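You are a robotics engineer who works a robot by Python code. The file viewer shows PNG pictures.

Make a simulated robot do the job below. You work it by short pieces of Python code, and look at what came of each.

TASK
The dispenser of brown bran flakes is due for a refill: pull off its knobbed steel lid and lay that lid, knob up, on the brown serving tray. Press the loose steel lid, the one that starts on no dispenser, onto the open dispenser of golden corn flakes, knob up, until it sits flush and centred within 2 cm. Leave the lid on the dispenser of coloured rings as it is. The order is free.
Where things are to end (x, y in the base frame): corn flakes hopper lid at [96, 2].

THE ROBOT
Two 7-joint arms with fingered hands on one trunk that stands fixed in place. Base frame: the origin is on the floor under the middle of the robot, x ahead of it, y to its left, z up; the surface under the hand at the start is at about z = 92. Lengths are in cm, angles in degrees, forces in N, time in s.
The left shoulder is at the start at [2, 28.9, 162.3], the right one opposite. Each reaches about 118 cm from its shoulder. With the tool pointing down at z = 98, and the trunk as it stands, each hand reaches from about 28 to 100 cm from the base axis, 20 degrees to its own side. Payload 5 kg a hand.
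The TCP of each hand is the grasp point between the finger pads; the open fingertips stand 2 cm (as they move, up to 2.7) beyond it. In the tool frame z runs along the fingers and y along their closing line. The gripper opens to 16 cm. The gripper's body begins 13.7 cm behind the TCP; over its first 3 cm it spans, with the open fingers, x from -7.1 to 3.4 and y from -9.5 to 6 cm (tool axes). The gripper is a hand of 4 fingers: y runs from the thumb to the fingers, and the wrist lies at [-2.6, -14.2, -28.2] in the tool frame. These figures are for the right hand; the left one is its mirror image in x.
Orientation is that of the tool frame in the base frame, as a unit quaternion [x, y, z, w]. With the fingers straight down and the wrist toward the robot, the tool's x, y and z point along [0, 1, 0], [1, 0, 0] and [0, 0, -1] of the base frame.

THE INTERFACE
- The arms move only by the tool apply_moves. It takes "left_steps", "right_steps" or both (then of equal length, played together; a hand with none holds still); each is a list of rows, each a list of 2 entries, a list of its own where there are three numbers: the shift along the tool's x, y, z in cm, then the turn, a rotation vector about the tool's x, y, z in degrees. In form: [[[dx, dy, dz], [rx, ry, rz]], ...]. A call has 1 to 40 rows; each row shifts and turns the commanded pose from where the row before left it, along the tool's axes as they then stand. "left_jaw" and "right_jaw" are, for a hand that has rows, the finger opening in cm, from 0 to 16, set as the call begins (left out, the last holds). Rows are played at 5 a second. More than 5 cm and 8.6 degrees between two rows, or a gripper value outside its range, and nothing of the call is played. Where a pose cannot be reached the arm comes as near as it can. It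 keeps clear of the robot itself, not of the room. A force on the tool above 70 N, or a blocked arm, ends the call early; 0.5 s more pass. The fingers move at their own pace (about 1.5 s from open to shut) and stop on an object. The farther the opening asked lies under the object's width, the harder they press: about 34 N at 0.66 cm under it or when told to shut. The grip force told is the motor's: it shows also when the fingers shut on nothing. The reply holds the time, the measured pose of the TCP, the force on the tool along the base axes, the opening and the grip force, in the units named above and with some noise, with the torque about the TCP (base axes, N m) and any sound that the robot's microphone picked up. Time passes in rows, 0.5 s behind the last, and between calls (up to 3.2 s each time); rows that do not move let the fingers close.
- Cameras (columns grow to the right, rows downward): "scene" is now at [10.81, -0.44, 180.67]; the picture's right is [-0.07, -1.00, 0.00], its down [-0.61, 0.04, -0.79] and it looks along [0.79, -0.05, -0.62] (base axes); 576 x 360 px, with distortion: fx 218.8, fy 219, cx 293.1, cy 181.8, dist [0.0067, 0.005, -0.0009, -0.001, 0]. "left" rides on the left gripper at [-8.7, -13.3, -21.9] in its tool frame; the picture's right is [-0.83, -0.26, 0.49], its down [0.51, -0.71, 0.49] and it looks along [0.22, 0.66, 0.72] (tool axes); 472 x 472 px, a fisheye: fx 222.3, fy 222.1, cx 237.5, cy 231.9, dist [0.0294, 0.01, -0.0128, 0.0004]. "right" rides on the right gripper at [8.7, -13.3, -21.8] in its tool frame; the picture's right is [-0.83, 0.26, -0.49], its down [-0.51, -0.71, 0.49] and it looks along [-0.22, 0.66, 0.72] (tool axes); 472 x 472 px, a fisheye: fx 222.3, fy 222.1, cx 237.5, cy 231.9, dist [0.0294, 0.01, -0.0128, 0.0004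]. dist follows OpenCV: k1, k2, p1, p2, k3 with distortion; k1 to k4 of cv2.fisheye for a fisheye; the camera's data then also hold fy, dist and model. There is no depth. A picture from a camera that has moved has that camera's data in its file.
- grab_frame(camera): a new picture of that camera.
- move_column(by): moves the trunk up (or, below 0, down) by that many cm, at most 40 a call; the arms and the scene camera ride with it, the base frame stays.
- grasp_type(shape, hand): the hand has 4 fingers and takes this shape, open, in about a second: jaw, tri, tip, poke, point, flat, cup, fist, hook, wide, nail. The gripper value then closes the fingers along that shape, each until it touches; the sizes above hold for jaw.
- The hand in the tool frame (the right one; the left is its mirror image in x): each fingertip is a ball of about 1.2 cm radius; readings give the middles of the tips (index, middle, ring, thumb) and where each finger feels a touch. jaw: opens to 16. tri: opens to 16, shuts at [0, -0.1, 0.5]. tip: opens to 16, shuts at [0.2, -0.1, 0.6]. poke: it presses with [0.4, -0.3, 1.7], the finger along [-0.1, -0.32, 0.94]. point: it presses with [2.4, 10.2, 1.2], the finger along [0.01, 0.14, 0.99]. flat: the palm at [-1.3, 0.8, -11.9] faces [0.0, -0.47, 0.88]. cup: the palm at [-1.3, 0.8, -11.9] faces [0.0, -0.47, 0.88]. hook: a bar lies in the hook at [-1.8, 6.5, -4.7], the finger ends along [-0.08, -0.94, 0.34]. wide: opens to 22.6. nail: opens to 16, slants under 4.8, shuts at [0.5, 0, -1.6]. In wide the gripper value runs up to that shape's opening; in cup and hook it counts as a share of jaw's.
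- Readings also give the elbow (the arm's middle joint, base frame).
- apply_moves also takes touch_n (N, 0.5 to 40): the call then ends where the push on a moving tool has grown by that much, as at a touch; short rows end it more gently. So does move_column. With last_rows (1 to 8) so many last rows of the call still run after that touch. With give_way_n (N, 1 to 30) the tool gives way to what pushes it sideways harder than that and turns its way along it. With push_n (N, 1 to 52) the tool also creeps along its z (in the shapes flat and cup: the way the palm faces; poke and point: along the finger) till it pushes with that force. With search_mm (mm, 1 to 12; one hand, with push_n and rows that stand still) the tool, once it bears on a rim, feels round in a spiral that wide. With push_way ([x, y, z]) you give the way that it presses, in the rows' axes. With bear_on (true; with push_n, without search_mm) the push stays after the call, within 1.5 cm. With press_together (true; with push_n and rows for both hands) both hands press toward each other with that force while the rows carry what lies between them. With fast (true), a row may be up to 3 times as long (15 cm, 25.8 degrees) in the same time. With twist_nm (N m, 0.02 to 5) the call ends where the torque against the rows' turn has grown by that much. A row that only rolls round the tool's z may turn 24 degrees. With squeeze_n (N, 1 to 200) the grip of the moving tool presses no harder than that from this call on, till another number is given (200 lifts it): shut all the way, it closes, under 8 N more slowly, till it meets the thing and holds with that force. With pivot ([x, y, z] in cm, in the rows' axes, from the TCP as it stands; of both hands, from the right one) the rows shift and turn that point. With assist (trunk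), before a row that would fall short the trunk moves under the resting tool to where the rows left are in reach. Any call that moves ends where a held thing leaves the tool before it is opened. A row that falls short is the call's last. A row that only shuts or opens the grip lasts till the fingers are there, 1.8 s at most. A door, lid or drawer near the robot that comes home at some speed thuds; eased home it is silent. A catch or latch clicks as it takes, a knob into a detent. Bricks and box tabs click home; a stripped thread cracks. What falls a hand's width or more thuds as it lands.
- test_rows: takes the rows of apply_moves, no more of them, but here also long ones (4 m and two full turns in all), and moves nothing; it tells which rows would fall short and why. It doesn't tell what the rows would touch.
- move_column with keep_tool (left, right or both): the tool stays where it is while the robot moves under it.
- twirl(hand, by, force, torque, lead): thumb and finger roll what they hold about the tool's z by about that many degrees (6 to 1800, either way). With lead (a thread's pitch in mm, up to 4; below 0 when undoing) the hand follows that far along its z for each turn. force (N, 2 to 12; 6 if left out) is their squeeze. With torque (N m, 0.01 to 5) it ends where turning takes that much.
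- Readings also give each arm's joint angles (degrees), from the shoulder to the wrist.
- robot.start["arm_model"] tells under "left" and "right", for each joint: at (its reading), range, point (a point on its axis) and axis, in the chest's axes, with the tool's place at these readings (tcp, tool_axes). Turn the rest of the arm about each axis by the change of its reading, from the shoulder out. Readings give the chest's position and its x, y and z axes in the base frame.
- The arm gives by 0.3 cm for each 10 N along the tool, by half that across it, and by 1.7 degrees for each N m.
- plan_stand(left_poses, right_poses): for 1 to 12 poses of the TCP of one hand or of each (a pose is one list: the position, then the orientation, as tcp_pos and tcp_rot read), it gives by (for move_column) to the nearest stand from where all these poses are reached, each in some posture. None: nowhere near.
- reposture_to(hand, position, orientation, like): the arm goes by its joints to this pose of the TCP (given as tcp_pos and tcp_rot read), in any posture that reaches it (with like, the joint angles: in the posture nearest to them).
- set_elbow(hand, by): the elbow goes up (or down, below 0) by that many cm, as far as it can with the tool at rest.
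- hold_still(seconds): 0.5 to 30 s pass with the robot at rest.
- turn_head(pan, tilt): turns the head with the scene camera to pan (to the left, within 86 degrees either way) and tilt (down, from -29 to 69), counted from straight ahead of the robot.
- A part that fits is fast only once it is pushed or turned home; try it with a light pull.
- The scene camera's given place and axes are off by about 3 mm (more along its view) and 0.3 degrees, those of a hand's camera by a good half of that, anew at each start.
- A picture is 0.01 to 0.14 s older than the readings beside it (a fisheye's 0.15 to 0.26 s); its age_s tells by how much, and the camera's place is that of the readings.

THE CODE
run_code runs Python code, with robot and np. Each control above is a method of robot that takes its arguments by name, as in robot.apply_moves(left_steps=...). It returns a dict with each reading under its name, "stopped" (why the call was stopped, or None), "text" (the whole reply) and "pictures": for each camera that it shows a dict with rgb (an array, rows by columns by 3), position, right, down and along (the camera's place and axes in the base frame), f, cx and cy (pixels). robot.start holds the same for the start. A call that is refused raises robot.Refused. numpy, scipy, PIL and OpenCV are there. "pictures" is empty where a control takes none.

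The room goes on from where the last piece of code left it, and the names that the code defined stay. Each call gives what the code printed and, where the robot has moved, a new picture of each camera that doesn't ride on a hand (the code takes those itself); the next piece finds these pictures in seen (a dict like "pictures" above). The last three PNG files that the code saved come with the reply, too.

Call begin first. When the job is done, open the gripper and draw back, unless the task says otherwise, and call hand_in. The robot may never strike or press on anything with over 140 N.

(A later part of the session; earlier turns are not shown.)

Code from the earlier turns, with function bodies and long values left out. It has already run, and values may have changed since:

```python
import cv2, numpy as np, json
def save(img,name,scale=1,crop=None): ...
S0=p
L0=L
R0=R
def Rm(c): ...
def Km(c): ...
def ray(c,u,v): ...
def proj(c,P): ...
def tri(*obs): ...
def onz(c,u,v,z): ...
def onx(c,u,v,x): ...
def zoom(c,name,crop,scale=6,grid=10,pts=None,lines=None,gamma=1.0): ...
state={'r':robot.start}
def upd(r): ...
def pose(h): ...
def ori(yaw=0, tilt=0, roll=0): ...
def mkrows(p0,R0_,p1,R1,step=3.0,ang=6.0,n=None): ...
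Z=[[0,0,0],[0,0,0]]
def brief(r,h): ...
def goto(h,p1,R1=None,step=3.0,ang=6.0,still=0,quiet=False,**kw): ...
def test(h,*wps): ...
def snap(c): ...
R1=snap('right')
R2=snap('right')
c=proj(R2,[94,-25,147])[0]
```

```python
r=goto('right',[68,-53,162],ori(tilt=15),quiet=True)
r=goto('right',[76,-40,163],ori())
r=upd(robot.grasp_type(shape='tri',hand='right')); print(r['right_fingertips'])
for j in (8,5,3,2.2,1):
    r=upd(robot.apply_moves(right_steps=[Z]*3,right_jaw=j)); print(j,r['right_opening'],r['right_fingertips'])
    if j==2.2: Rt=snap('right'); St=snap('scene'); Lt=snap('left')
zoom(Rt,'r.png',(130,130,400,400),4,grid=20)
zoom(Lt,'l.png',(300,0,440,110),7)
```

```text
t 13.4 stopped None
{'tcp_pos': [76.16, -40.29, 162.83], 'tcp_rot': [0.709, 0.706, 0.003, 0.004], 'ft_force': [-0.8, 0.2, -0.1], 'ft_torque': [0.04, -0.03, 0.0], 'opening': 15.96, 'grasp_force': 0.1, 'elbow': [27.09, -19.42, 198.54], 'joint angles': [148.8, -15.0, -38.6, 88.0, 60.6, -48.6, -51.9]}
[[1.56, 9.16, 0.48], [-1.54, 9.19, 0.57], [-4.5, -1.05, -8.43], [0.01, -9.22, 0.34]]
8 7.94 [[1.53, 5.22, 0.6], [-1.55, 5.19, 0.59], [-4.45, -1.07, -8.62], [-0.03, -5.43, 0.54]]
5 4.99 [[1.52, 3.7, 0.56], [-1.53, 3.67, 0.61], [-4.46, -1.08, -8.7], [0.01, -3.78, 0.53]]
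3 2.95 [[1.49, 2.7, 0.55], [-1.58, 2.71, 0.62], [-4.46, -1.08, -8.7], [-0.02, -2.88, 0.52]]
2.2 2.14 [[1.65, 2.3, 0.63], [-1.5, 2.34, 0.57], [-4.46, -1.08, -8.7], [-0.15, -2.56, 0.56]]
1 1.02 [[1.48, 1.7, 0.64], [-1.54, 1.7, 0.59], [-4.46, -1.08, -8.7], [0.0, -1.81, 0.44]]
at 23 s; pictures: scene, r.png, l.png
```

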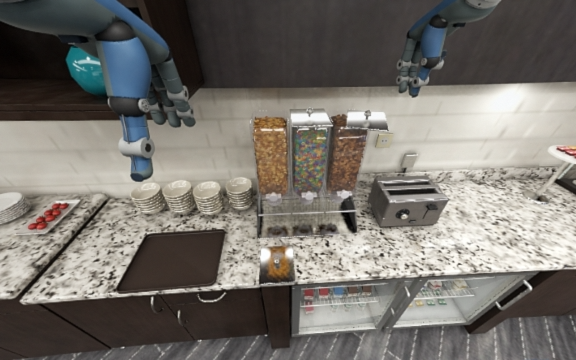

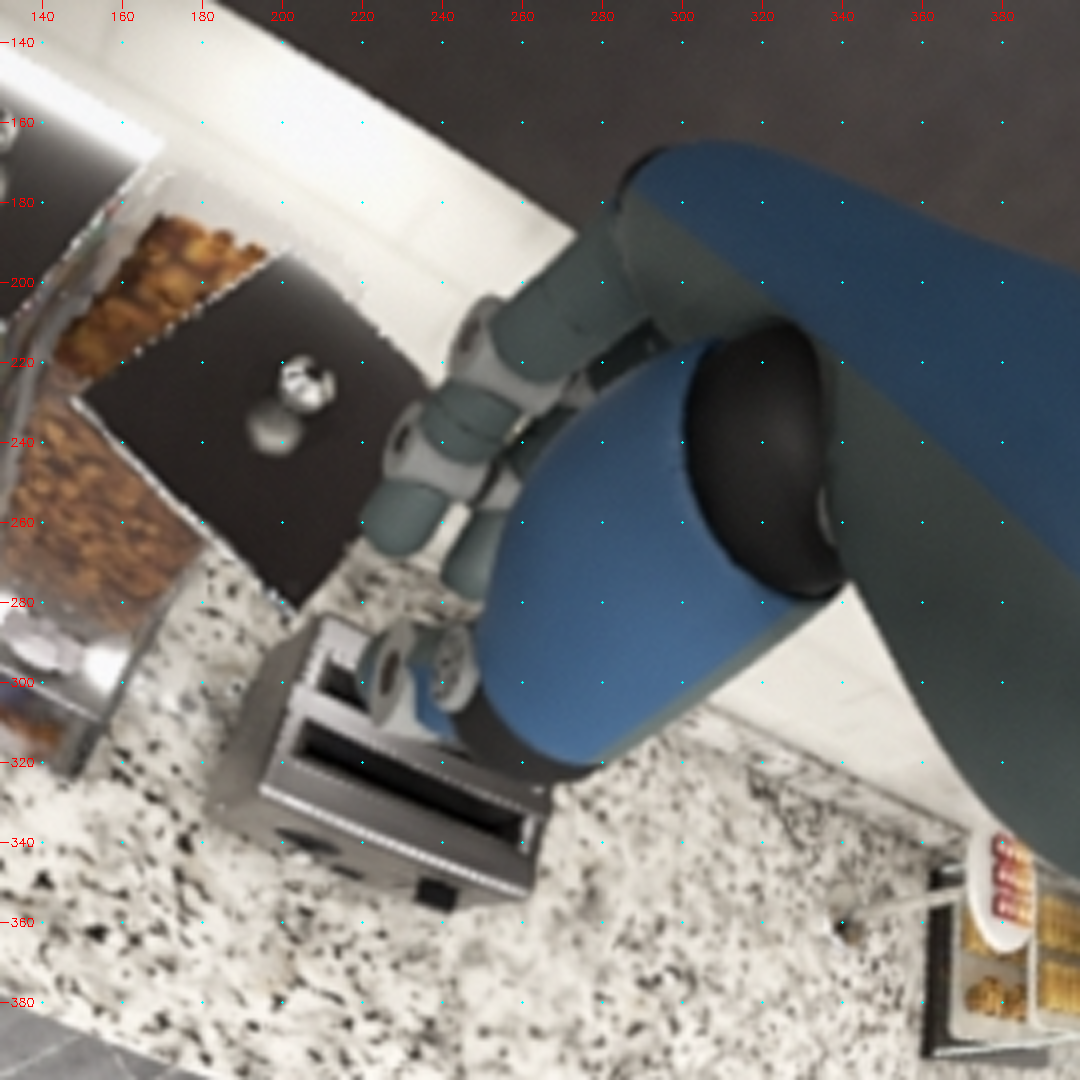

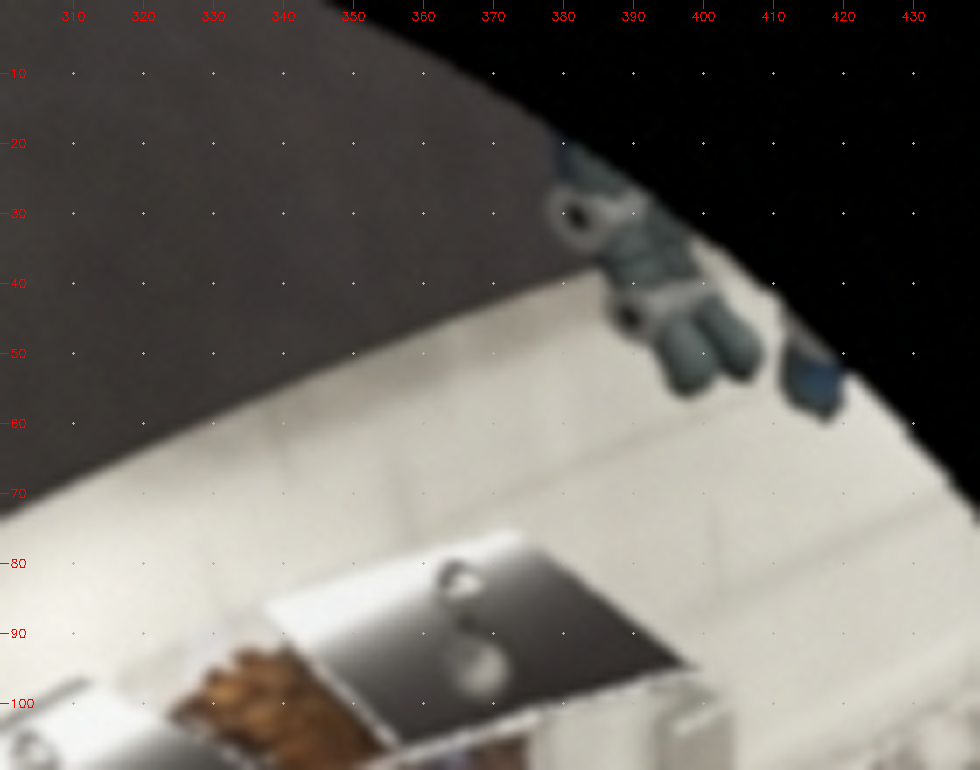

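```python
print(tri((R1,184.5,205.2),(R2,168.5,164.5),(Rt,206,225.5)))
test('right',([91.5,-35.5,158],ori()),([92.1,-35.5,149.7],ori()))
r=goto('right',[89,-36.5,158],ori(),right_jaw=6,still=2)
print(r['right_fingertips'])
R3=snap('right')
K=np.array([92.25,-35.5,149.25])
c=proj(R3,K)[0];print(c)
zoom(R3,'r.png',(c[0]-70,c[1]-70,c[0]+70,c[1]+70),7,pts=[K])
```

```text
(array([ 92.25, -35.5 , 149.2 ]), array([0.2, 0.3, 0.3]))
5 every row is in reach
right fingertips at the last pose, as now bent (base frame): [[93.7, -33.6, 149.2], [93.7, -36.6, 149.2], [90.9, -39.6, 158.5], [90.1, -35.1, 149.4]]
t 25.1 stopped None
{'tcp_pos': [88.75, -36.36, 158.17], 'tcp_rot': [0.705, 0.709, -0.001, -0.001], 'ft_force': [-0.6, -0.1, 0.3], 'ft_torque': [0.01, 0.01, -0.04], 'opening': 5.92, 'grasp_force': 0.0, 'elbow': [35.17, -22.36, 191.14], 'joint angles': [134.2, -11.0, -35.8, 65.2, 53.9, -48.0, -36.8]}
[[1.55, 4.14, 0.57], [-1.52, 4.15, 0.61], [-4.46, -1.08, -8.7], [-0.1, -4.44, 0.39]]
[211.37396841 277.47954793]
at 25 s; pictures: scene, r.png
```

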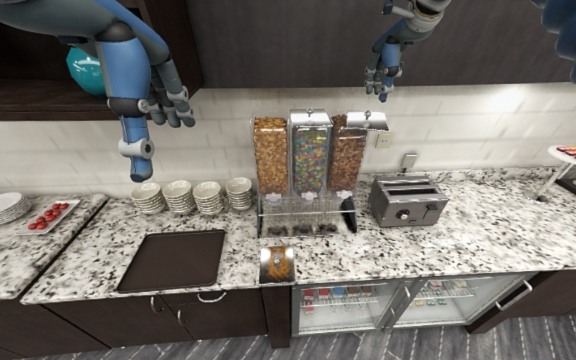

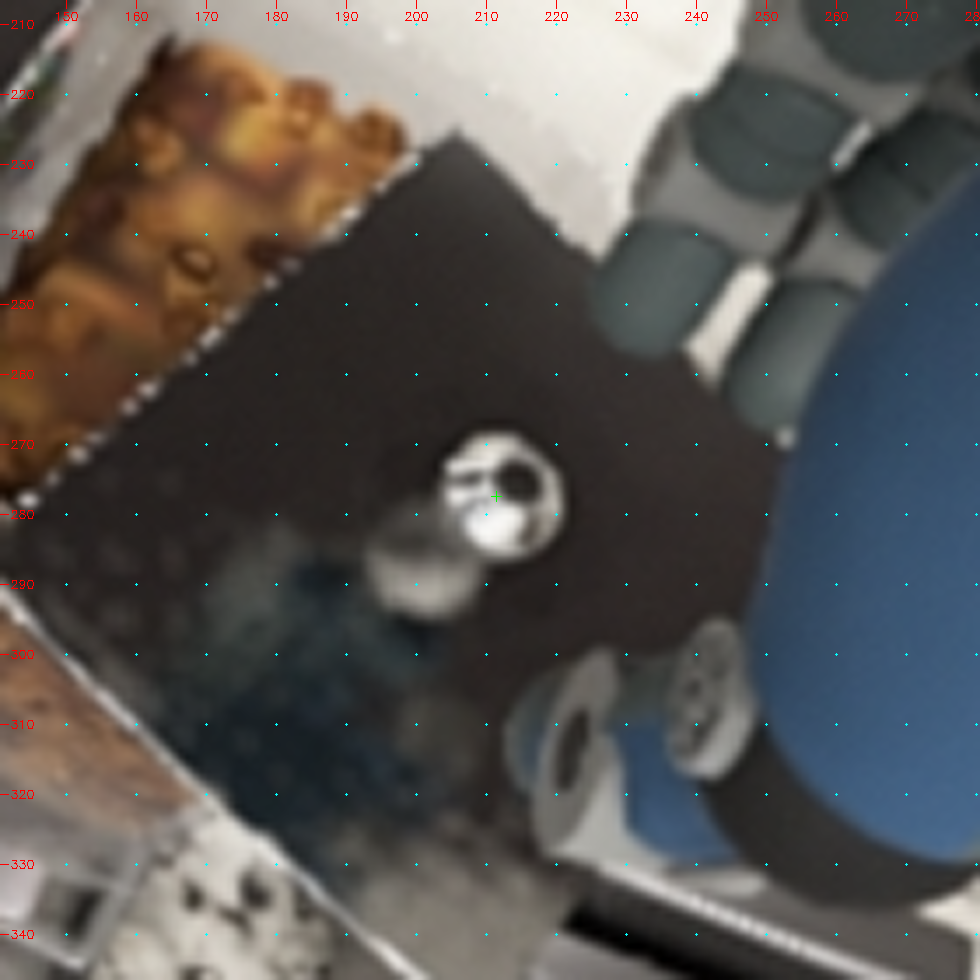

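```python
print(tri((R1,184.5,205.2),(R2,168.5,164.5),(Rt,206,225.5),(R3,212.3,277.7)))
r=goto('right',[92.15,-35.55,154],ori(),step=2,still=2)
r=goto('right',[92.15,-35.55,149.9],ori(),step=0.8,still=2,touch_n=3,right_jaw=5)
print(r['right_fingertips'])
R4=snap('right')
c=proj(R4,K)[0];print(c)
def tips(h):
    p_,R_=pose(h); return p_+R_.apply(np.array(state['r'][h+'_fingertips']))
print(tips('right').round(2))
zoom(R4,'r.png',(c[0]-70,c[1]-70,c[0]+70,c[1]+70),7,pts=np.vstack([K,tips('right')[[0,1,3]]]))
L4=snap('left')
zoom(L4,'l.png',(320,40,420,120),9,pts=np.vstack([K,tips('right')[[0,1,3]]]))
```

```text
(array([ 92.25, -35.54, 149.23]), array([0.3, 0.1, 0.5, 0.8]))
t 26.5 stopped None
{'tcp_pos': [92.08, -35.24, 154.21], 'tcp_rot': [0.708, 0.706, -0.001, 0.001], 'ft_force': [0.2, 0.3, 0.5], 'ft_torque': [0.01, 0.05, 0.02], 'opening': 5.92, 'grasp_force': 0.1, 'elbow': [38.38, -22.73, 187.46], 'joint angles': [128.5, -10.7, -36.3, 60.0, 54.8, -46.5, -34.1]}
t 28.9 stopped None
{'tcp_pos': [92.38, -35.65, 149.79], 'tcp_rot': [0.708, 0.706, 0.0, 0.001], 'ft_force': [0.6, -0.5, 0.2], 'ft_torque': [0.01, 0.05, 0.01], 'opening': 5.0, 'grasp_force': 0.1, 'elbow': [39.34, -22.9, 186.51], 'joint angles': [126.9, -10.3, -34.3, 62.7, 56.3, -42.3, -37.2]}
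[[1.48, 3.74, 0.63], [-1.49, 3.66, 0.68], [-4.46, -1.08, -8.7], [0.0, -3.8, 0.52]]
[234.46746366 280.55052811]
[[ 96.13 -34.18 149.16]
 [ 96.04 -37.15 149.12]
 [ 91.28 -40.09 158.49]
 [ 88.58 -35.64 149.26]]
at 29 s; pictures: scene, r.png, l.png
```

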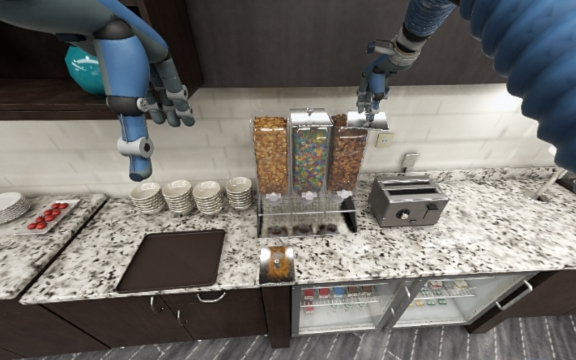

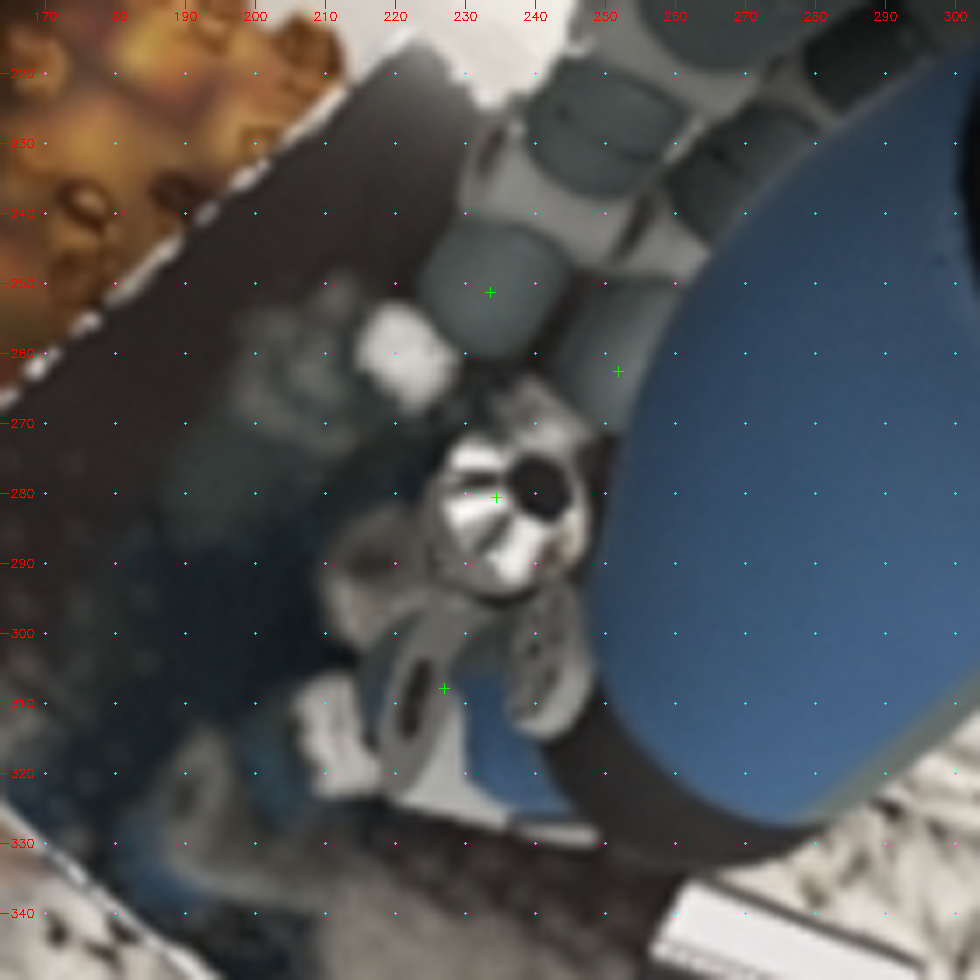

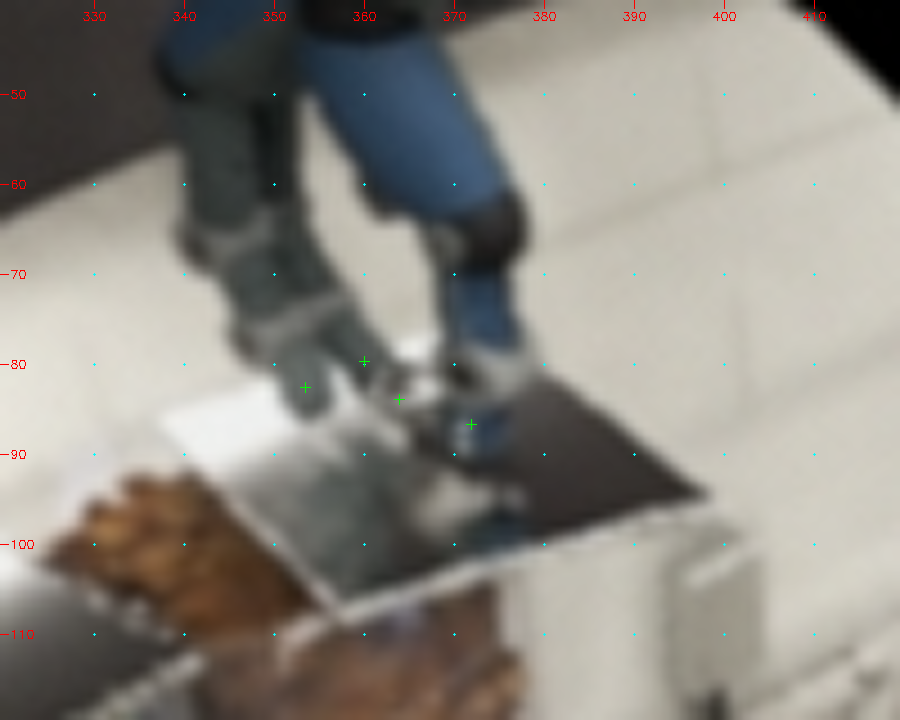

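```python
print(onz(R4,236,283,149.25), tri((R1,184.5,205.2),(R2,168.5,164.5),(Rt,206,225.5),(R3,212.3,277.7),(R4,236,283)))
r=goto('right',[92.05,-35.6,149.65],ori(),step=0.8,still=2)
r=upd(robot.apply_moves(right_steps=[Z]*10,right_jaw=0,squeeze_n=20))
print(r['text'])
R5=snap('right')
c=proj(R5,K)[0];print(c)
print(tips('right').round(2))
zoom(R5,'r.png',(c[0]-110,c[1]-90,c[0]+70,c[1]+90),6,pts=np.vstack([K,tips('right')[[0,1,3]]]))
```

```text
[ 92.04 -35.79 149.25] (array([ 92.15, -35.59, 149.28]), array([0.5, 0.4, 0.6, 0.8, 1.8]))
t 29.6 stopped None
{'tcp_pos': [92.09, -35.54, 149.49], 'tcp_rot': [0.706, 0.708, 0.0, -0.002], 'ft_force': [-0.6, 0.2, -0.6], 'ft_torque': [0.02, 0.0, -0.03], 'opening': 5.0, 'grasp_force': 0.0, 'elbow': [39.06, -22.99, 187.0], 'joint angles': [127.4, -10.2, -33.7, 63.5, 56.5, -42.1, -38.2]}
time_s: 32.7
left_tcp_pos: [47.25, 18.83, 162.72]
left_tcp_rot: [0.707, 0.707, -0.001, 0.001]
left_ft_force: [1.1, -0.7, -0.6]
left_mean force: [0.14, -0.16, 0.0]
left_ft_torque: [0.01, -0.03, 0.0]
left_opening: 15.95
left_grasp_force: 0.1
left_shape: jaw
left_fingertips: [[-1.09, 9.13, 0.51], [1.88, 9.24, 0.55], [4.83, 9.31, -0.02], [0.02, -9.29, 0.27]]
left_joint angles: [148.3, 49.6, 74.4, 130.9, 100.6, 81.8, -101.4]
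left_elbow: [19.26, 60.66, 188.39]
right_tcp_pos: [92.0, -35.59, 149.4]
right_tcp_rot: [0.706, 0.708, 0.0, -0.002]
right_ft_force: [-0.6, -0.2, 0.8]
right_mean force: [0.19, 0.04, 0.12]
right_ft_torque: [-0.03, 0.0, -0.02]
right_opening: 1.59
right_grasp_force: 14.2
right_shape: tri
right_fingertips: [[1.42, 1.53, 0.65], [-1.55, 1.79, 0.59], [-4.53, -0.64, -10.3], [-0.03, -2.4, 0.39]]
right_touch: [[0.86, 0.82, 0.48], [-1.01, 1.11, 0.5], -, [-0.09, -1.26, 0.23]]
right_joint angles: [127.4, -10.1, -33.7, 63.5, 56.5, -42.1, -38.2]
right_elbow: [39.06, -22.99, 187.0]
right joints allow a turn about the tool's z of: [70.0, -40.0]
trunk travel left (down, up): [-62.5, 6.5]
chest position: [1.23, 0.17, 162.15]
chest axes: [[1.0, 0.0, -0.0077], [0.0, 1.0, -0.0006], [0.0077, 0.0006, 1.0]]
head pan, tilt: [-3.8, 37.6]
[236.05080045 278.26269121]
[[ 93.52 -34.16 148.75]
 [ 93.79 -37.13 148.8 ]
 [ 91.4  -40.15 159.69]
 [ 89.6  -35.63 149.02]]
at 33 s; pictures: scene, r.png
```

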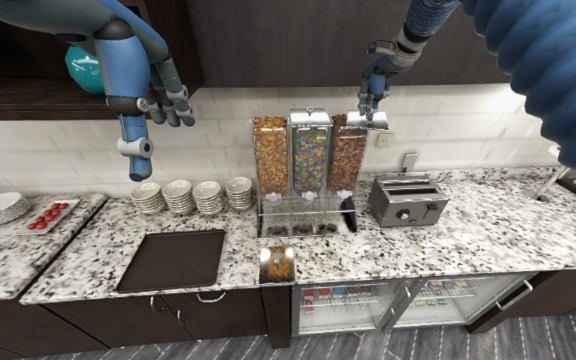

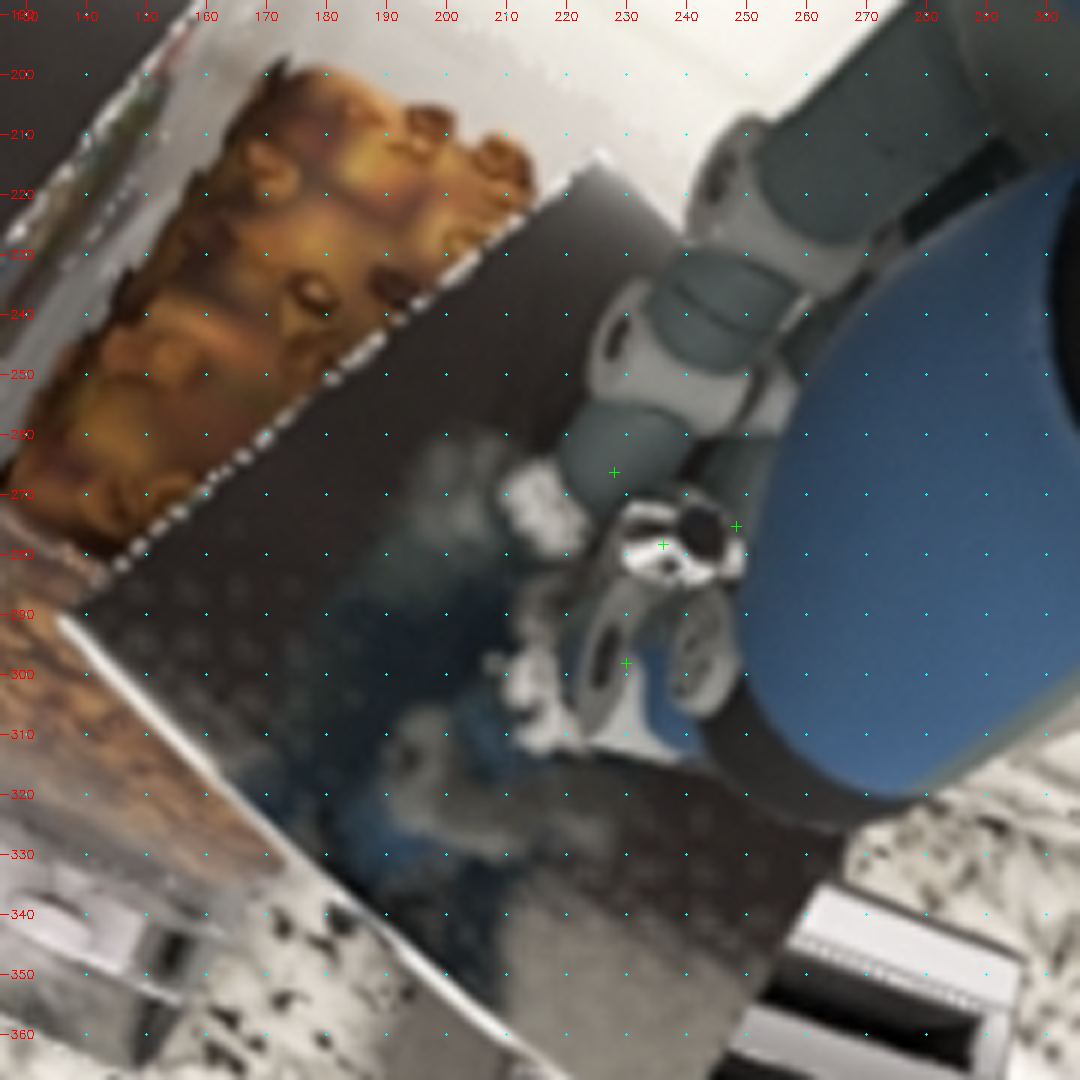

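```python
def short(r,h):
    print('t',r.get('time_s'),'stop',r.get('stopped'),{k:r.get(h+'_'+k) for k in ['tcp_pos','ft_force','mean force','ft_torque','opening','grasp_force','touch']}, [l for l in r['text'].split('\n') if 'sound' in l.lower() or 'heard' in l.lower()])
r=upd(robot.apply_moves(right_steps=[[[0,0,-0.3],[0,0,0]]]*4+[Z]*3)); short(r,'right')
R6=snap('right'); L6=snap('left')
zoom(R6,'r.png',(c[0]-130,c[1]-100,c[0]+70,c[1]+120),5)
zoom(L6,'l.png',(320,40,420,120),9)
```

```text
t 34.2 stop None {'tcp_pos': [92.21, -35.52, 150.66], 'ft_force': [0.4, 0.1, -1.9], 'mean force': [-0.02, 0.03, -1.71], 'ft_torque': [0.01, -0.01, 0.0], 'opening': 1.53, 'grasp_force': 20.3, 'touch': [[0.8, 0.74, 0.5], [-1.05, 1.19, 0.46], None, [-0.22, -1.32, 0.3]]} []
at 34 s; pictures: scene, r.png, l.png
```

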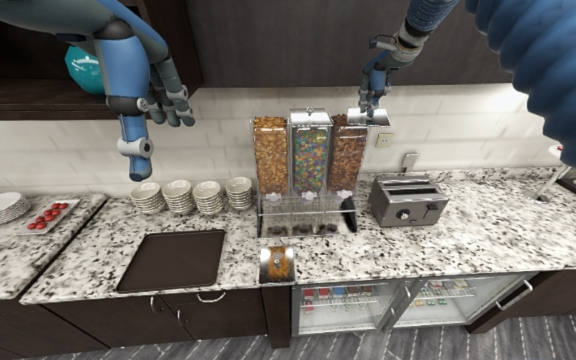

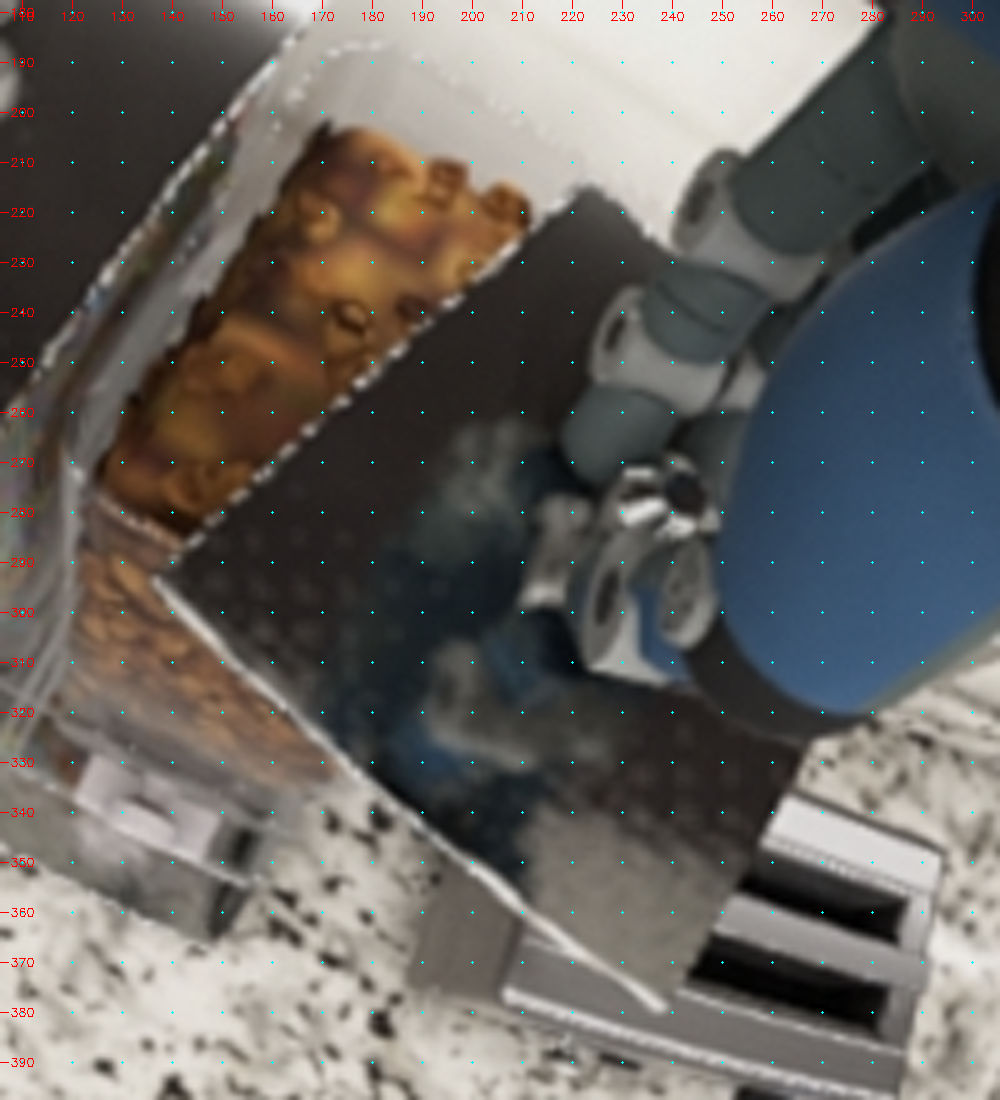

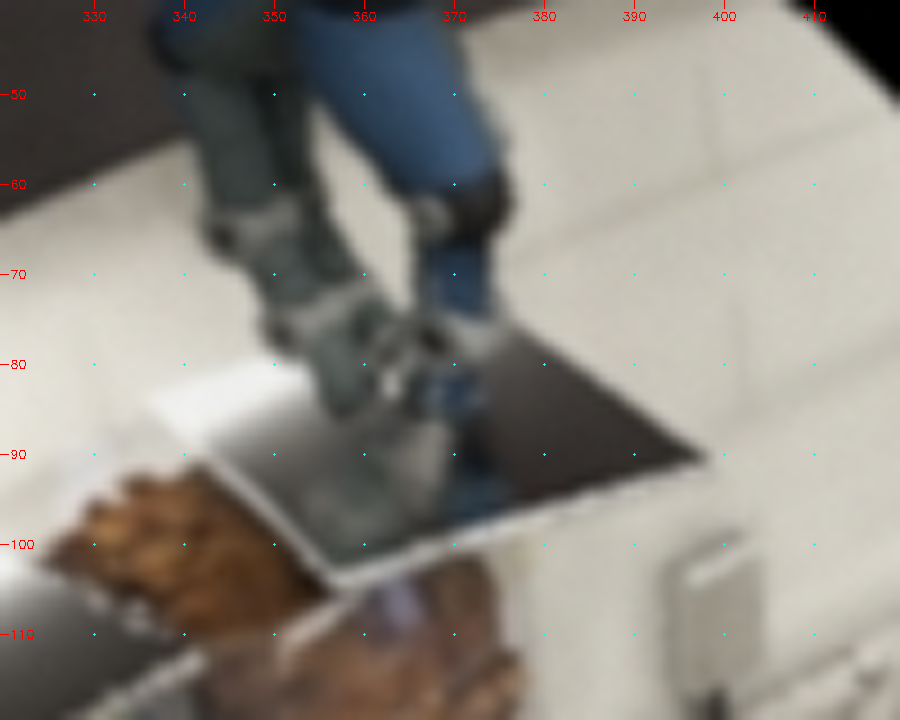

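```python
r=goto('right',[91.5,-35.5,155.5],ori(),step=1.0,quiet=True); short(r,'right')
r=goto('right',[68,-33,155.5],ori(),step=2.0,still=3); short(r,'right')
print('tray BR',tri((S0,225,230.5),(L0,271,267.5),(R0,50,245)))
print('tray FR',tri((S0,213.5,284),(L0,293,319),(R0,12,298)))
for z in (91,92):
    print([onz(S0,u,v,z).tolist() for u,v in [(226,229.5),(215,286),(115,293),(146,233)]])
print('loose',[tri((S0,*a),(L0,*b),(R0,*c_)) for a,b,c_ in [((260.5,247.5),(317.5,268),(64,295.5)),((292,245.5),(347,252),(96,314.5)),((294.5,282),(367,285.5),(76,357)),((258.5,283.5),(335,304),(40.5,334))]])
for yaw in (15,30,45):
  for y in (36,44):
    print(yaw,y,robot.plan_stand(right_poses=[[70,y,94]+ori(yaw).as_quat().tolist(),[70,y,106]+ori(yaw).as_quat().tolist()])['text'])
```

```text
t 35.7 stop None {'tcp_pos': [91.33, -35.67, 155.72], 'ft_force': [0.0, -0.1, -1.8], 'mean force': None, 'ft_torque': [0.02, 0.05, 0.01], 'opening': 1.54, 'grasp_force': 20.5, 'touch': [[0.78, 0.77, 0.49], [-0.99, 1.08, 0.5], None, [-0.25, -1.3, 0.4]]} []
t 39.9 stopped None
{'tcp_pos': [68.1, -32.52, 155.19], 'tcp_rot': [0.707, 0.708, 0.001, 0.0], 'ft_force': [-0.1, 0.0, -0.4], 'ft_torque': [0.03, -0.01, 0.04], 'opening': 1.45, 'grasp_force': 19.8, 'elbow': [19.22, -20.42, 203.01], 'joint angles': [161.2, -12.7, -19.4, 109.2, 55.9, -28.4, -53.1]}
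t 39.9 stop None {'tcp_pos': [68.1, -32.52, 155.19], 'ft_force': [-0.1, 0.0, -0.4], 'mean force': [-0.39, 0.15, -1.33], 'ft_torque': [0.03, -0.01, 0.04], 'opening': 1.45, 'grasp_force': 19.8, 'touch': [[0.91, 0.81, 0.53], [-0.97, 1.09, 0.51], None, [-0.19, -1.25, 0.3]]} []
tray BR (array([88.87, 29.64, 88.47]), array([1.8, 1.2, 0.7]))
tray FR (array([60.32, 29.68, 88.1 ]), array([1.8, 1.6, 0.3]))
[[87.52, 29.35, 91.0], [57.8, 28.64, 91.0], [57.81, 67.73, 91.0], [87.94, 69.46, 91.0]]
[[86.66, 29.02, 92.0], [57.28, 28.32, 92.0], [57.29, 66.97, 92.0], [87.08, 68.68, 92.0]]
loose [(array([74.45,  9.79, 92.38]), array([2. , 1.6, 0.7])), (array([74.75, -5.04, 91.85]), array([1.6, 2. , 0.9])), (array([56.92, -5.11, 91.3 ]), array([2.2, 0.7, 1.8])), (array([56.66, 10.06, 92.58]), array([1.3, 0.7, 0.8]))]
15 36 by: None
15 44 by: None
30 36 by: None
30 44 by: None
45 36 by: None
45 44 by: None
at 40 s; pictures: scene
```

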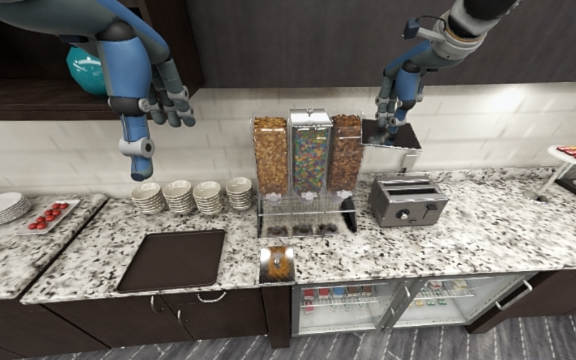

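```python
def ps(h,*poses):
    return robot.plan_stand(**{h+'_poses':[list(map(float,p_))+R_.as_quat().tolist() for p_,R_ in poses]})['text']
for tilt in (0,10,20):
  for yaw in (30,45,60,80):
    print(tilt,yaw,[ps('right',([x,y,94],ori(yaw,tilt))) for x,y in [(68,20),(68,30),(68,39),(70,44)]])
print('left')
for yaw in (0,-15,-30):
    print(yaw,[ps('left',([x,y,94],ori(yaw))) for x,y in [(66,2.5),(67,-15),(72,48)]])
for yaw in (0,15,30):
    print('right',yaw,[ps('right',([x,y,94],ori(yaw))) for x,y in [(66,2.5),(67,-15),(67,19)]],[ps('right',([96,2,z],ori(yaw,t_))) for z,t_ in [(149.5,0),(149.5,8),(154,8)]])
```

```text
0 30 ['by: -30.0', 'by: -30.0', 'by: -30.0', 'by: None']
0 45 ['by: -30.0', 'by: -30.0', 'by: -30.0', 'by: None']
0 60 ['by: -30.0', 'by: -30.0', 'by: None', 'by: None']
0 80 ['by: -30.0', 'by: -30.0', 'by: None', 'by: None']
10 30 ['by: -20.0', 'by: -30.0', 'by: -30.0', 'by: None']
10 45 ['by: -20.0', 'by: -30.0', 'by: -30.0', 'by: -30.0']
10 60 ['by: -30.0', 'by: -40.0', 'by: -30.0', 'by: None']
10 80 ['by: -40.0', 'by: -40.0', 'by: -40.0', 'by: None']
20 30 ['by: -10.0', 'by: -30.0', 'by: -40.0', 'by: -40.0']
20 45 ['by: -20.0', 'by: -30.0', 'by: -30.0', 'by: -30.0']
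20 60 ['by: -20.0', 'by: -40.0', 'by: -40.0', 'by: -30.0']
20 80 ['by: -40.0', 'by: -40.0', 'by: -40.0', 'by: None']
left
0 ['by: 0.0', 'by: -20.0', 'by: -10.0']
-15 ['by: 0.0', 'by: -20.0', 'by: -10.0']
-30 ['by: 0.0', 'by: -20.0', 'by: -20.0']
right 0 ['by: -10.0', 'by: 0.0', 'by: -30.0'] ['by: None', 'by: 0.0', 'by: None']
right 15 ['by: 0.0', 'by: 0.0', 'by: -20.0'] ['by: None', 'by: 0.0', 'by: None']
right 30 ['by: -10.0', 'by: 0.0', 'by: -20.0'] ['by: None', 'by: None', 'by: None']
at 40 s; pictures: scene
```

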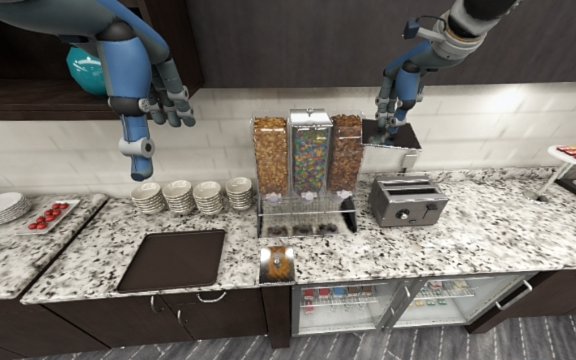

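```python
print('base FL',tri((S0,258,237),(L0,309,261),(R0,67,281)))
print('mid handle',tri((S0,309,195.5),(L0,343,197),(R0,128,289)))
print('bran handle',tri((S0,343.5,194),(R0,175,314),(R1,127,274.5),(R2,54,301)))
print('edge',onz(S0,330,279.5,92),onz(S0,240,286,92), 'base front',onz(S0,330,234.5,92))
R7=snap('right')
zoom(R7,'r.png',(0,100,400,472),2.5,grid=20)
test('right',([67,-22,130],ori(8)),([67,-17,102],ori(15)),([67,-17,94],ori(15)))
```

```text
base FL (array([79.55, 11.47, 93.42]), array([1.3, 1.4, 0.5]))
mid handle (array([ 84.35, -12.85, 114.97]), array([0.6, 0.5, 0.3]))
bran handle (array([ 84.47, -28.96, 114.66]), array([1.1, 1.2, 0.9, 0.9]))
edge [ 56.84 -19.09  92.  ] [56.58 18.16 92.  ] base front [ 79.99 -23.74  92.  ]
9 every row is in reach
right fingertips at the last pose, as now bent (base frame): [[68.2, -15.5, 93.5], [69.3, -18.4, 93.5], [67.7, -21.8, 104.5], [64.8, -18.0, 93.7]]
at 40 s; pictures: scene, r.png
```

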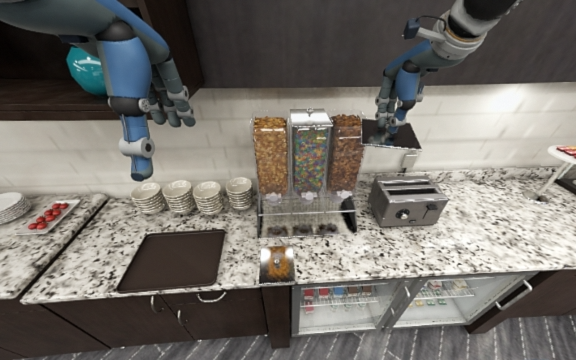

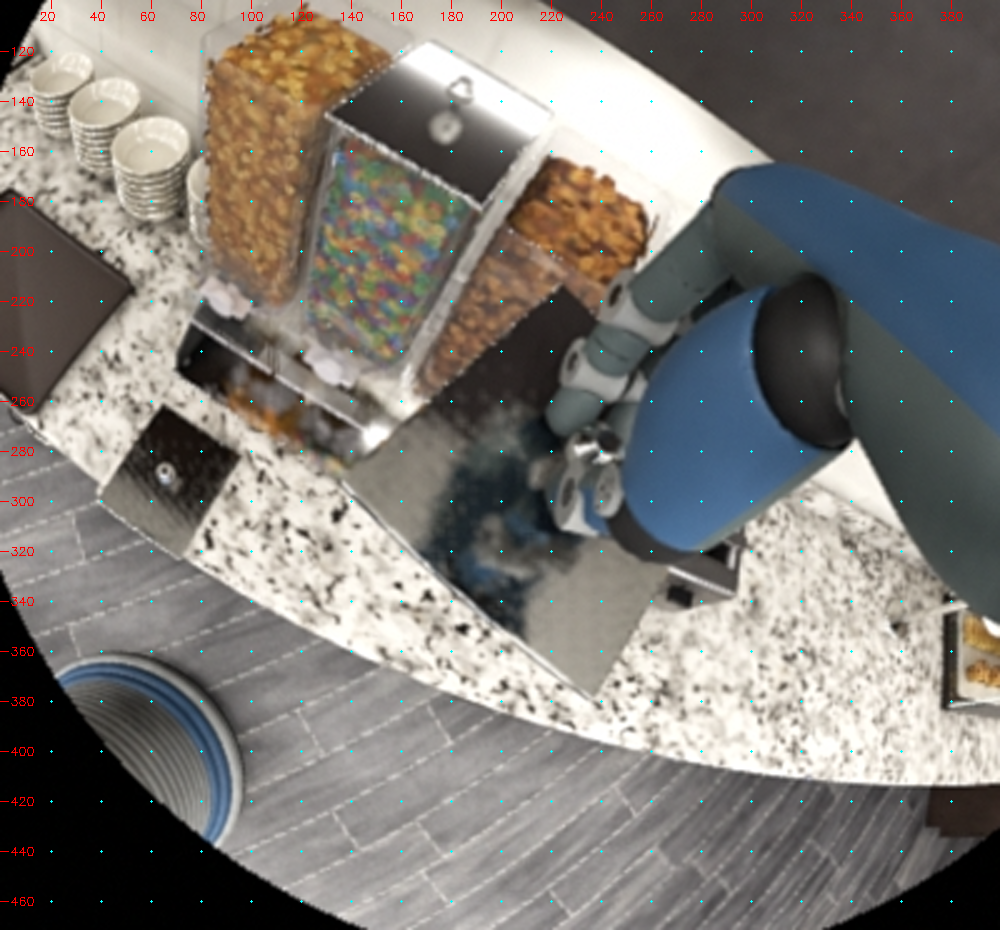

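```python
r=goto('right',[66.5,-22,130],ori(10),step=2.2,quiet=True); short(r,'right')
r=goto('right',[67,-17,100],ori(15),step=2.2,still=3); short(r,'right')
R8=snap('right')
zoom(R8,'r.png',(0,100,400,472),2.5,grid=20)
zoom(snap('scene'),'s.png',(240,200,400,310),6)
```

```text
t 43.6 stop None {'tcp_pos': [66.53, -22.28, 130.14], 'ft_force': [-0.2, -0.6, -0.9], 'mean force': None, 'ft_torque': [-0.03, 0.01, 0.0], 'opening': 1.46, 'grasp_force': 19.9, 'touch': [[0.83, 0.79, 0.51], [-1.04, 1.06, 0.57], None, [-0.23, -1.3, 0.26]]} []
t 47.9 stopped None
{'tcp_pos': [67.14, -16.98, 99.83], 'tcp_rot': [0.606, 0.796, 0.002, 0.0], 'ft_force': [-0.2, -0.7, -1.6], 'ft_torque': [0.03, 0.03, 0.03], 'opening': 1.53, 'grasp_force': 20.1, 'elbow': [43.66, -45.03, 162.71], 'joint angles': [94.6, 23.3, 32.6, 98.2, 15.6, 34.1, -60.3]}
t 47.9 stop None {'tcp_pos': [67.14, -16.98, 99.83], 'ft_force': [-0.2, -0.7, -1.6], 'mean force': [0.47, -0.02, -1.92], 'ft_torque': [0.03, 0.03, 0.03], 'opening': 1.53, 'grasp_force': 20.1, 'touch': [[0.81, 0.78, 0.48], [-0.99, 1.06, 0.54], None, [-0.23, -1.34, 0.33]]} []
at 48 s; pictures: scene, r.png, s.png
```

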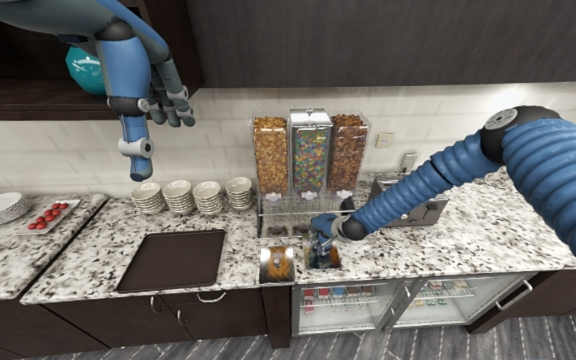

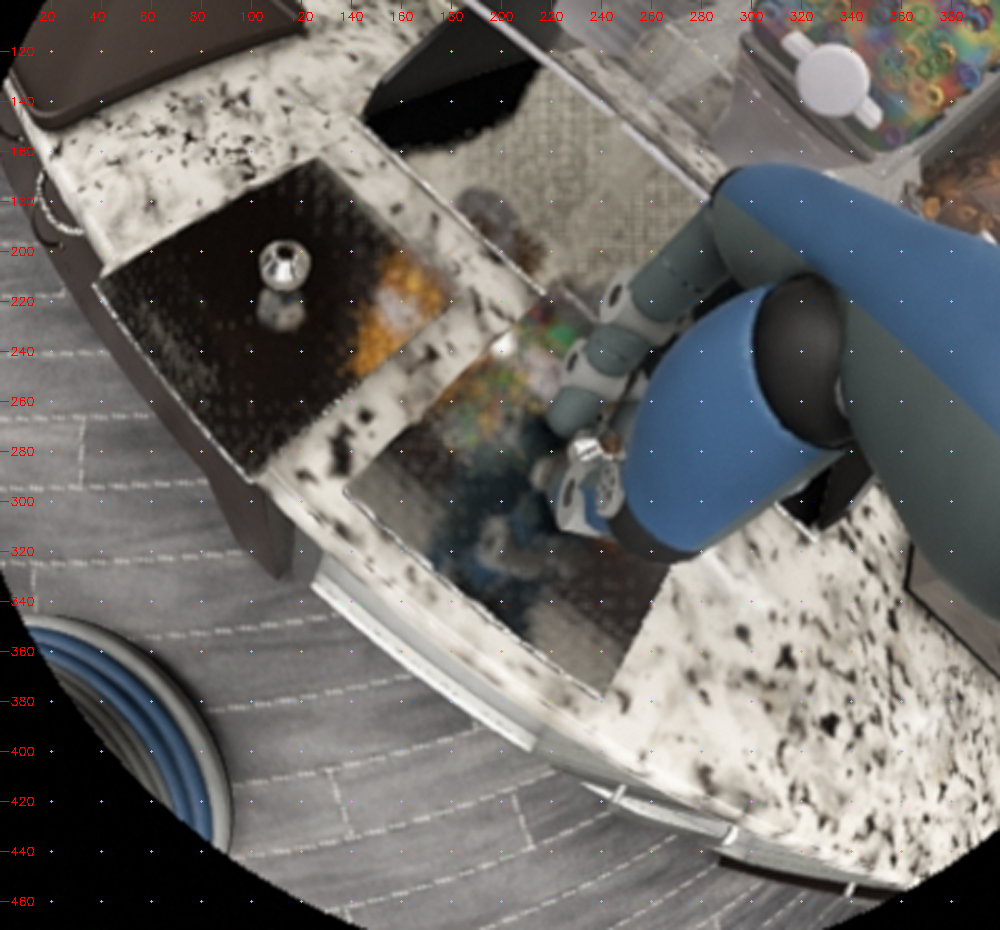

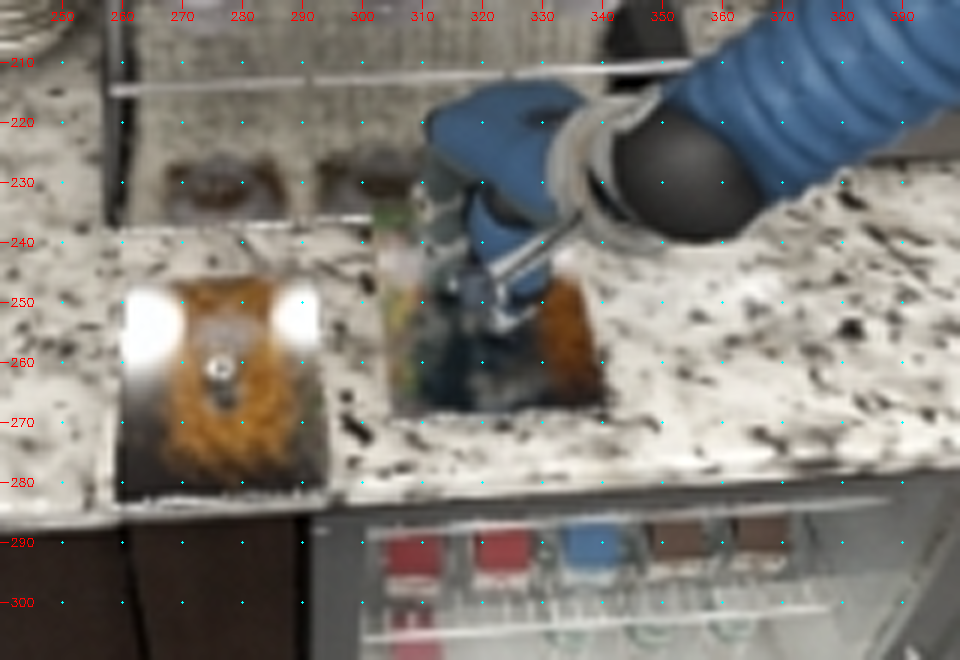

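```python
print('loose knob',tri((R0,66,324),(R7,65.5,289),(R8,113,205.7)),tri((S0,276.5,261),(L0,341.5,275),(R0,66,324),(R7,65.5,289),(R8,113,205.7)))
r=goto('right',[67.2,-17,96.5],ori(15),step=0.8,touch_n=4,quiet=True); short(r,'right')
if not r['stopped']:
    r=goto('right',[67.2,-17,93.0],ori(15),step=0.25,touch_n=3,quiet=True); short(r,'right')
r=upd(robot.hold_still(seconds=0.5)); short(r,'right')
R9=snap('right')
zoom(R9,'r.png',(0,100,400,472),2.5,grid=20)
```

```text
loose knob (array([65.61,  2.55, 94.17]), array([0.3, 0.6, 1.9])) (array([65.52,  2.47, 94.41]), array([1.5, 1.6, 0.5, 0.5, 2.1]))
t 49.7 stop None {'tcp_pos': [67.08, -16.91, 96.63], 'ft_force': [0.0, 0.4, -1.5], 'mean force': None, 'ft_torque': [0.0, -0.04, -0.04], 'opening': 1.53, 'grasp_force': 20.1, 'touch': [[0.81, 0.75, 0.49], [-1.01, 1.01, 0.48], None, [-0.11, -1.34, 0.24]]} []
t 52.0 stop stopped in row 9 (right hand): the force on the tool changed by as much as was asked; the commanded pose now lies on the row's line, as far along as the tool got {'tcp_pos': [67.41, -17.04, 94.93], 'ft_force': [0.4, -0.4, -1.1], 'mean force': None, 'ft_torque': [0.01, -0.04, -0.01], 'opening': 1.54, 'grasp_force': 19.8, 'touch': [[0.79, 0.78, 0.5], [-1.09, 1.14, 0.51], None, [-0.25, -1.38, 0.37]]} []
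t 52.5 stop None {'tcp_pos': [67.36, -17.03, 94.95], 'ft_force': [-0.2, 0.2, -0.3], 'mean force': [-0.1, -0.07, -0.96], 'ft_torque': [0.03, -0.05, 0.03], 'opening': 1.54, 'grasp_force': 19.9, 'touch': [[0.76, 0.82, 0.46], [-0.98, 1.1, 0.54], None, [-0.19, -1.33, 0.36]]} []
at 53 s; pictures: scene, r.png
```

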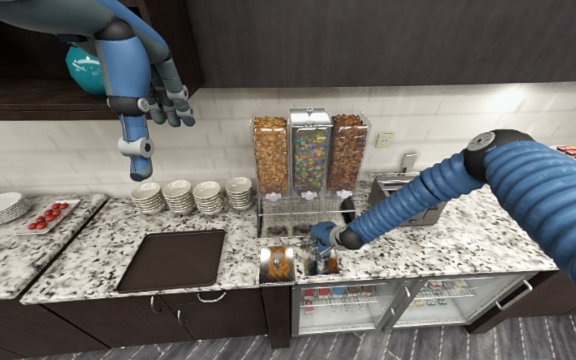

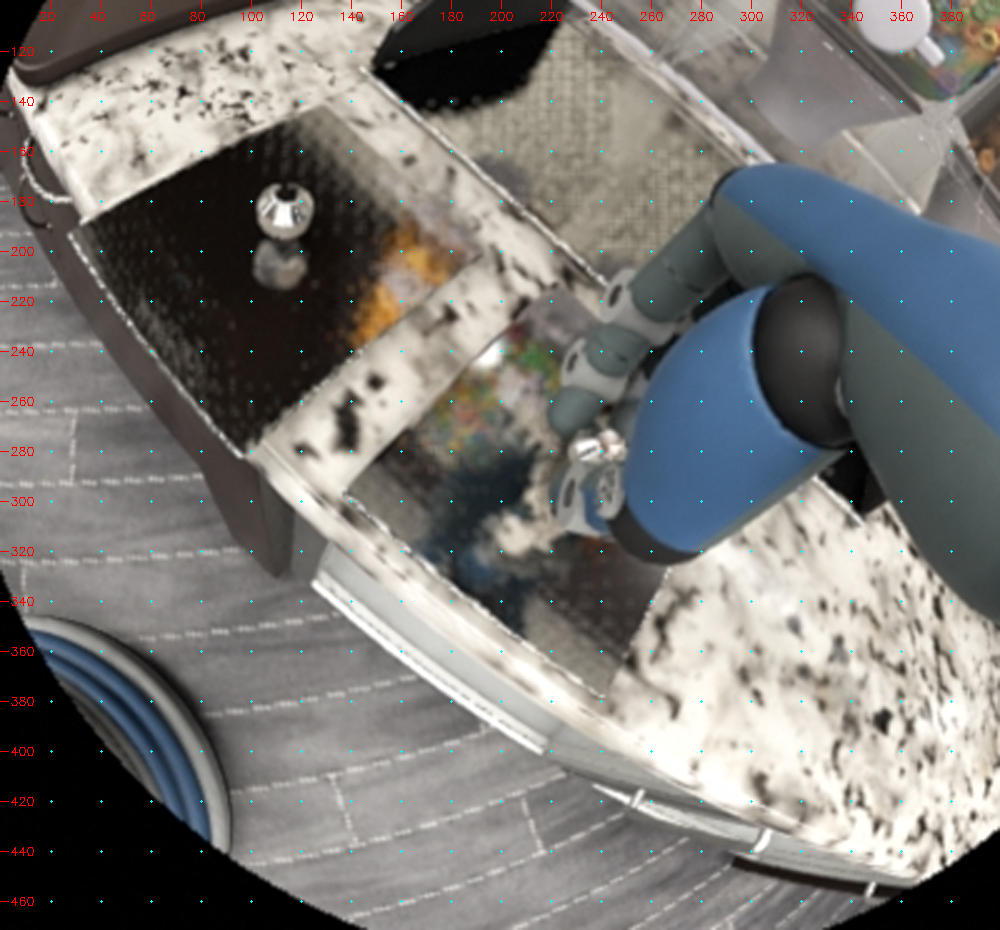

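```python
r=upd(robot.apply_moves(right_steps=[[[0,0,0.15],[0,0,0]]]+[Z]*3)); short(r,'right')
r=upd(robot.apply_moves(right_steps=[Z]*6,right_jaw=5)); short(r,'right')
r=goto('right',[67.2,-17,103],ori(15),step=1.5,quiet=True,still=1); short(r,'right')
R10=snap('right')
r=goto('right',[62,-30,110],ori(0),step=3,quiet=True,still=2); short(r,'right')
R11=snap('right')
zoom(R10,'r.png',(80,160,300,400),4,grid=10)
zoom(R11,'r2.png',(0,120,220,360),4,grid=10)
```

```text
t 53.4 stop None {'tcp_pos': [67.39, -17.04, 94.91], 'ft_force': [-1.9, -0.4, 3.0], 'mean force': [-1.6, -0.15, 2.11], 'ft_torque': [0.04, -0.04, -0.02], 'opening': 1.57, 'grasp_force': 19.8, 'touch': [[0.76, 0.74, 0.52], [-1.03, 1.13, 0.45], None, [-0.19, -1.29, 0.27]]} []
t 56.2 stop None {'tcp_pos': [67.42, -17.07, 94.96], 'ft_force': [-0.7, -0.5, 0.0], 'mean force': [-0.11, 0.02, -0.16], 'ft_torque': [0.03, 0.01, 0.0], 'opening': 5.16, 'grasp_force': 0.1, 'touch': None} []
t 58.1 stop None {'tcp_pos': [67.09, -16.92, 102.92], 'ft_force': [0.6, -0.3, -0.7], 'mean force': None, 'ft_torque': [-0.02, 0.03, 0.02], 'opening': 5.16, 'grasp_force': 0.1, 'touch': None} []
t 61.1 stop None {'tcp_pos': [61.53, -29.83, 110.15], 'ft_force': [-0.4, 0.8, 0.1], 'mean force': [-0.13, -0.4, 0.07], 'ft_torque': [-0.05, 0.04, 0.0], 'opening': 5.18, 'grasp_force': 0.1, 'touch': None} []
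at 61 s; pictures: scene, r.png, r2.png
```

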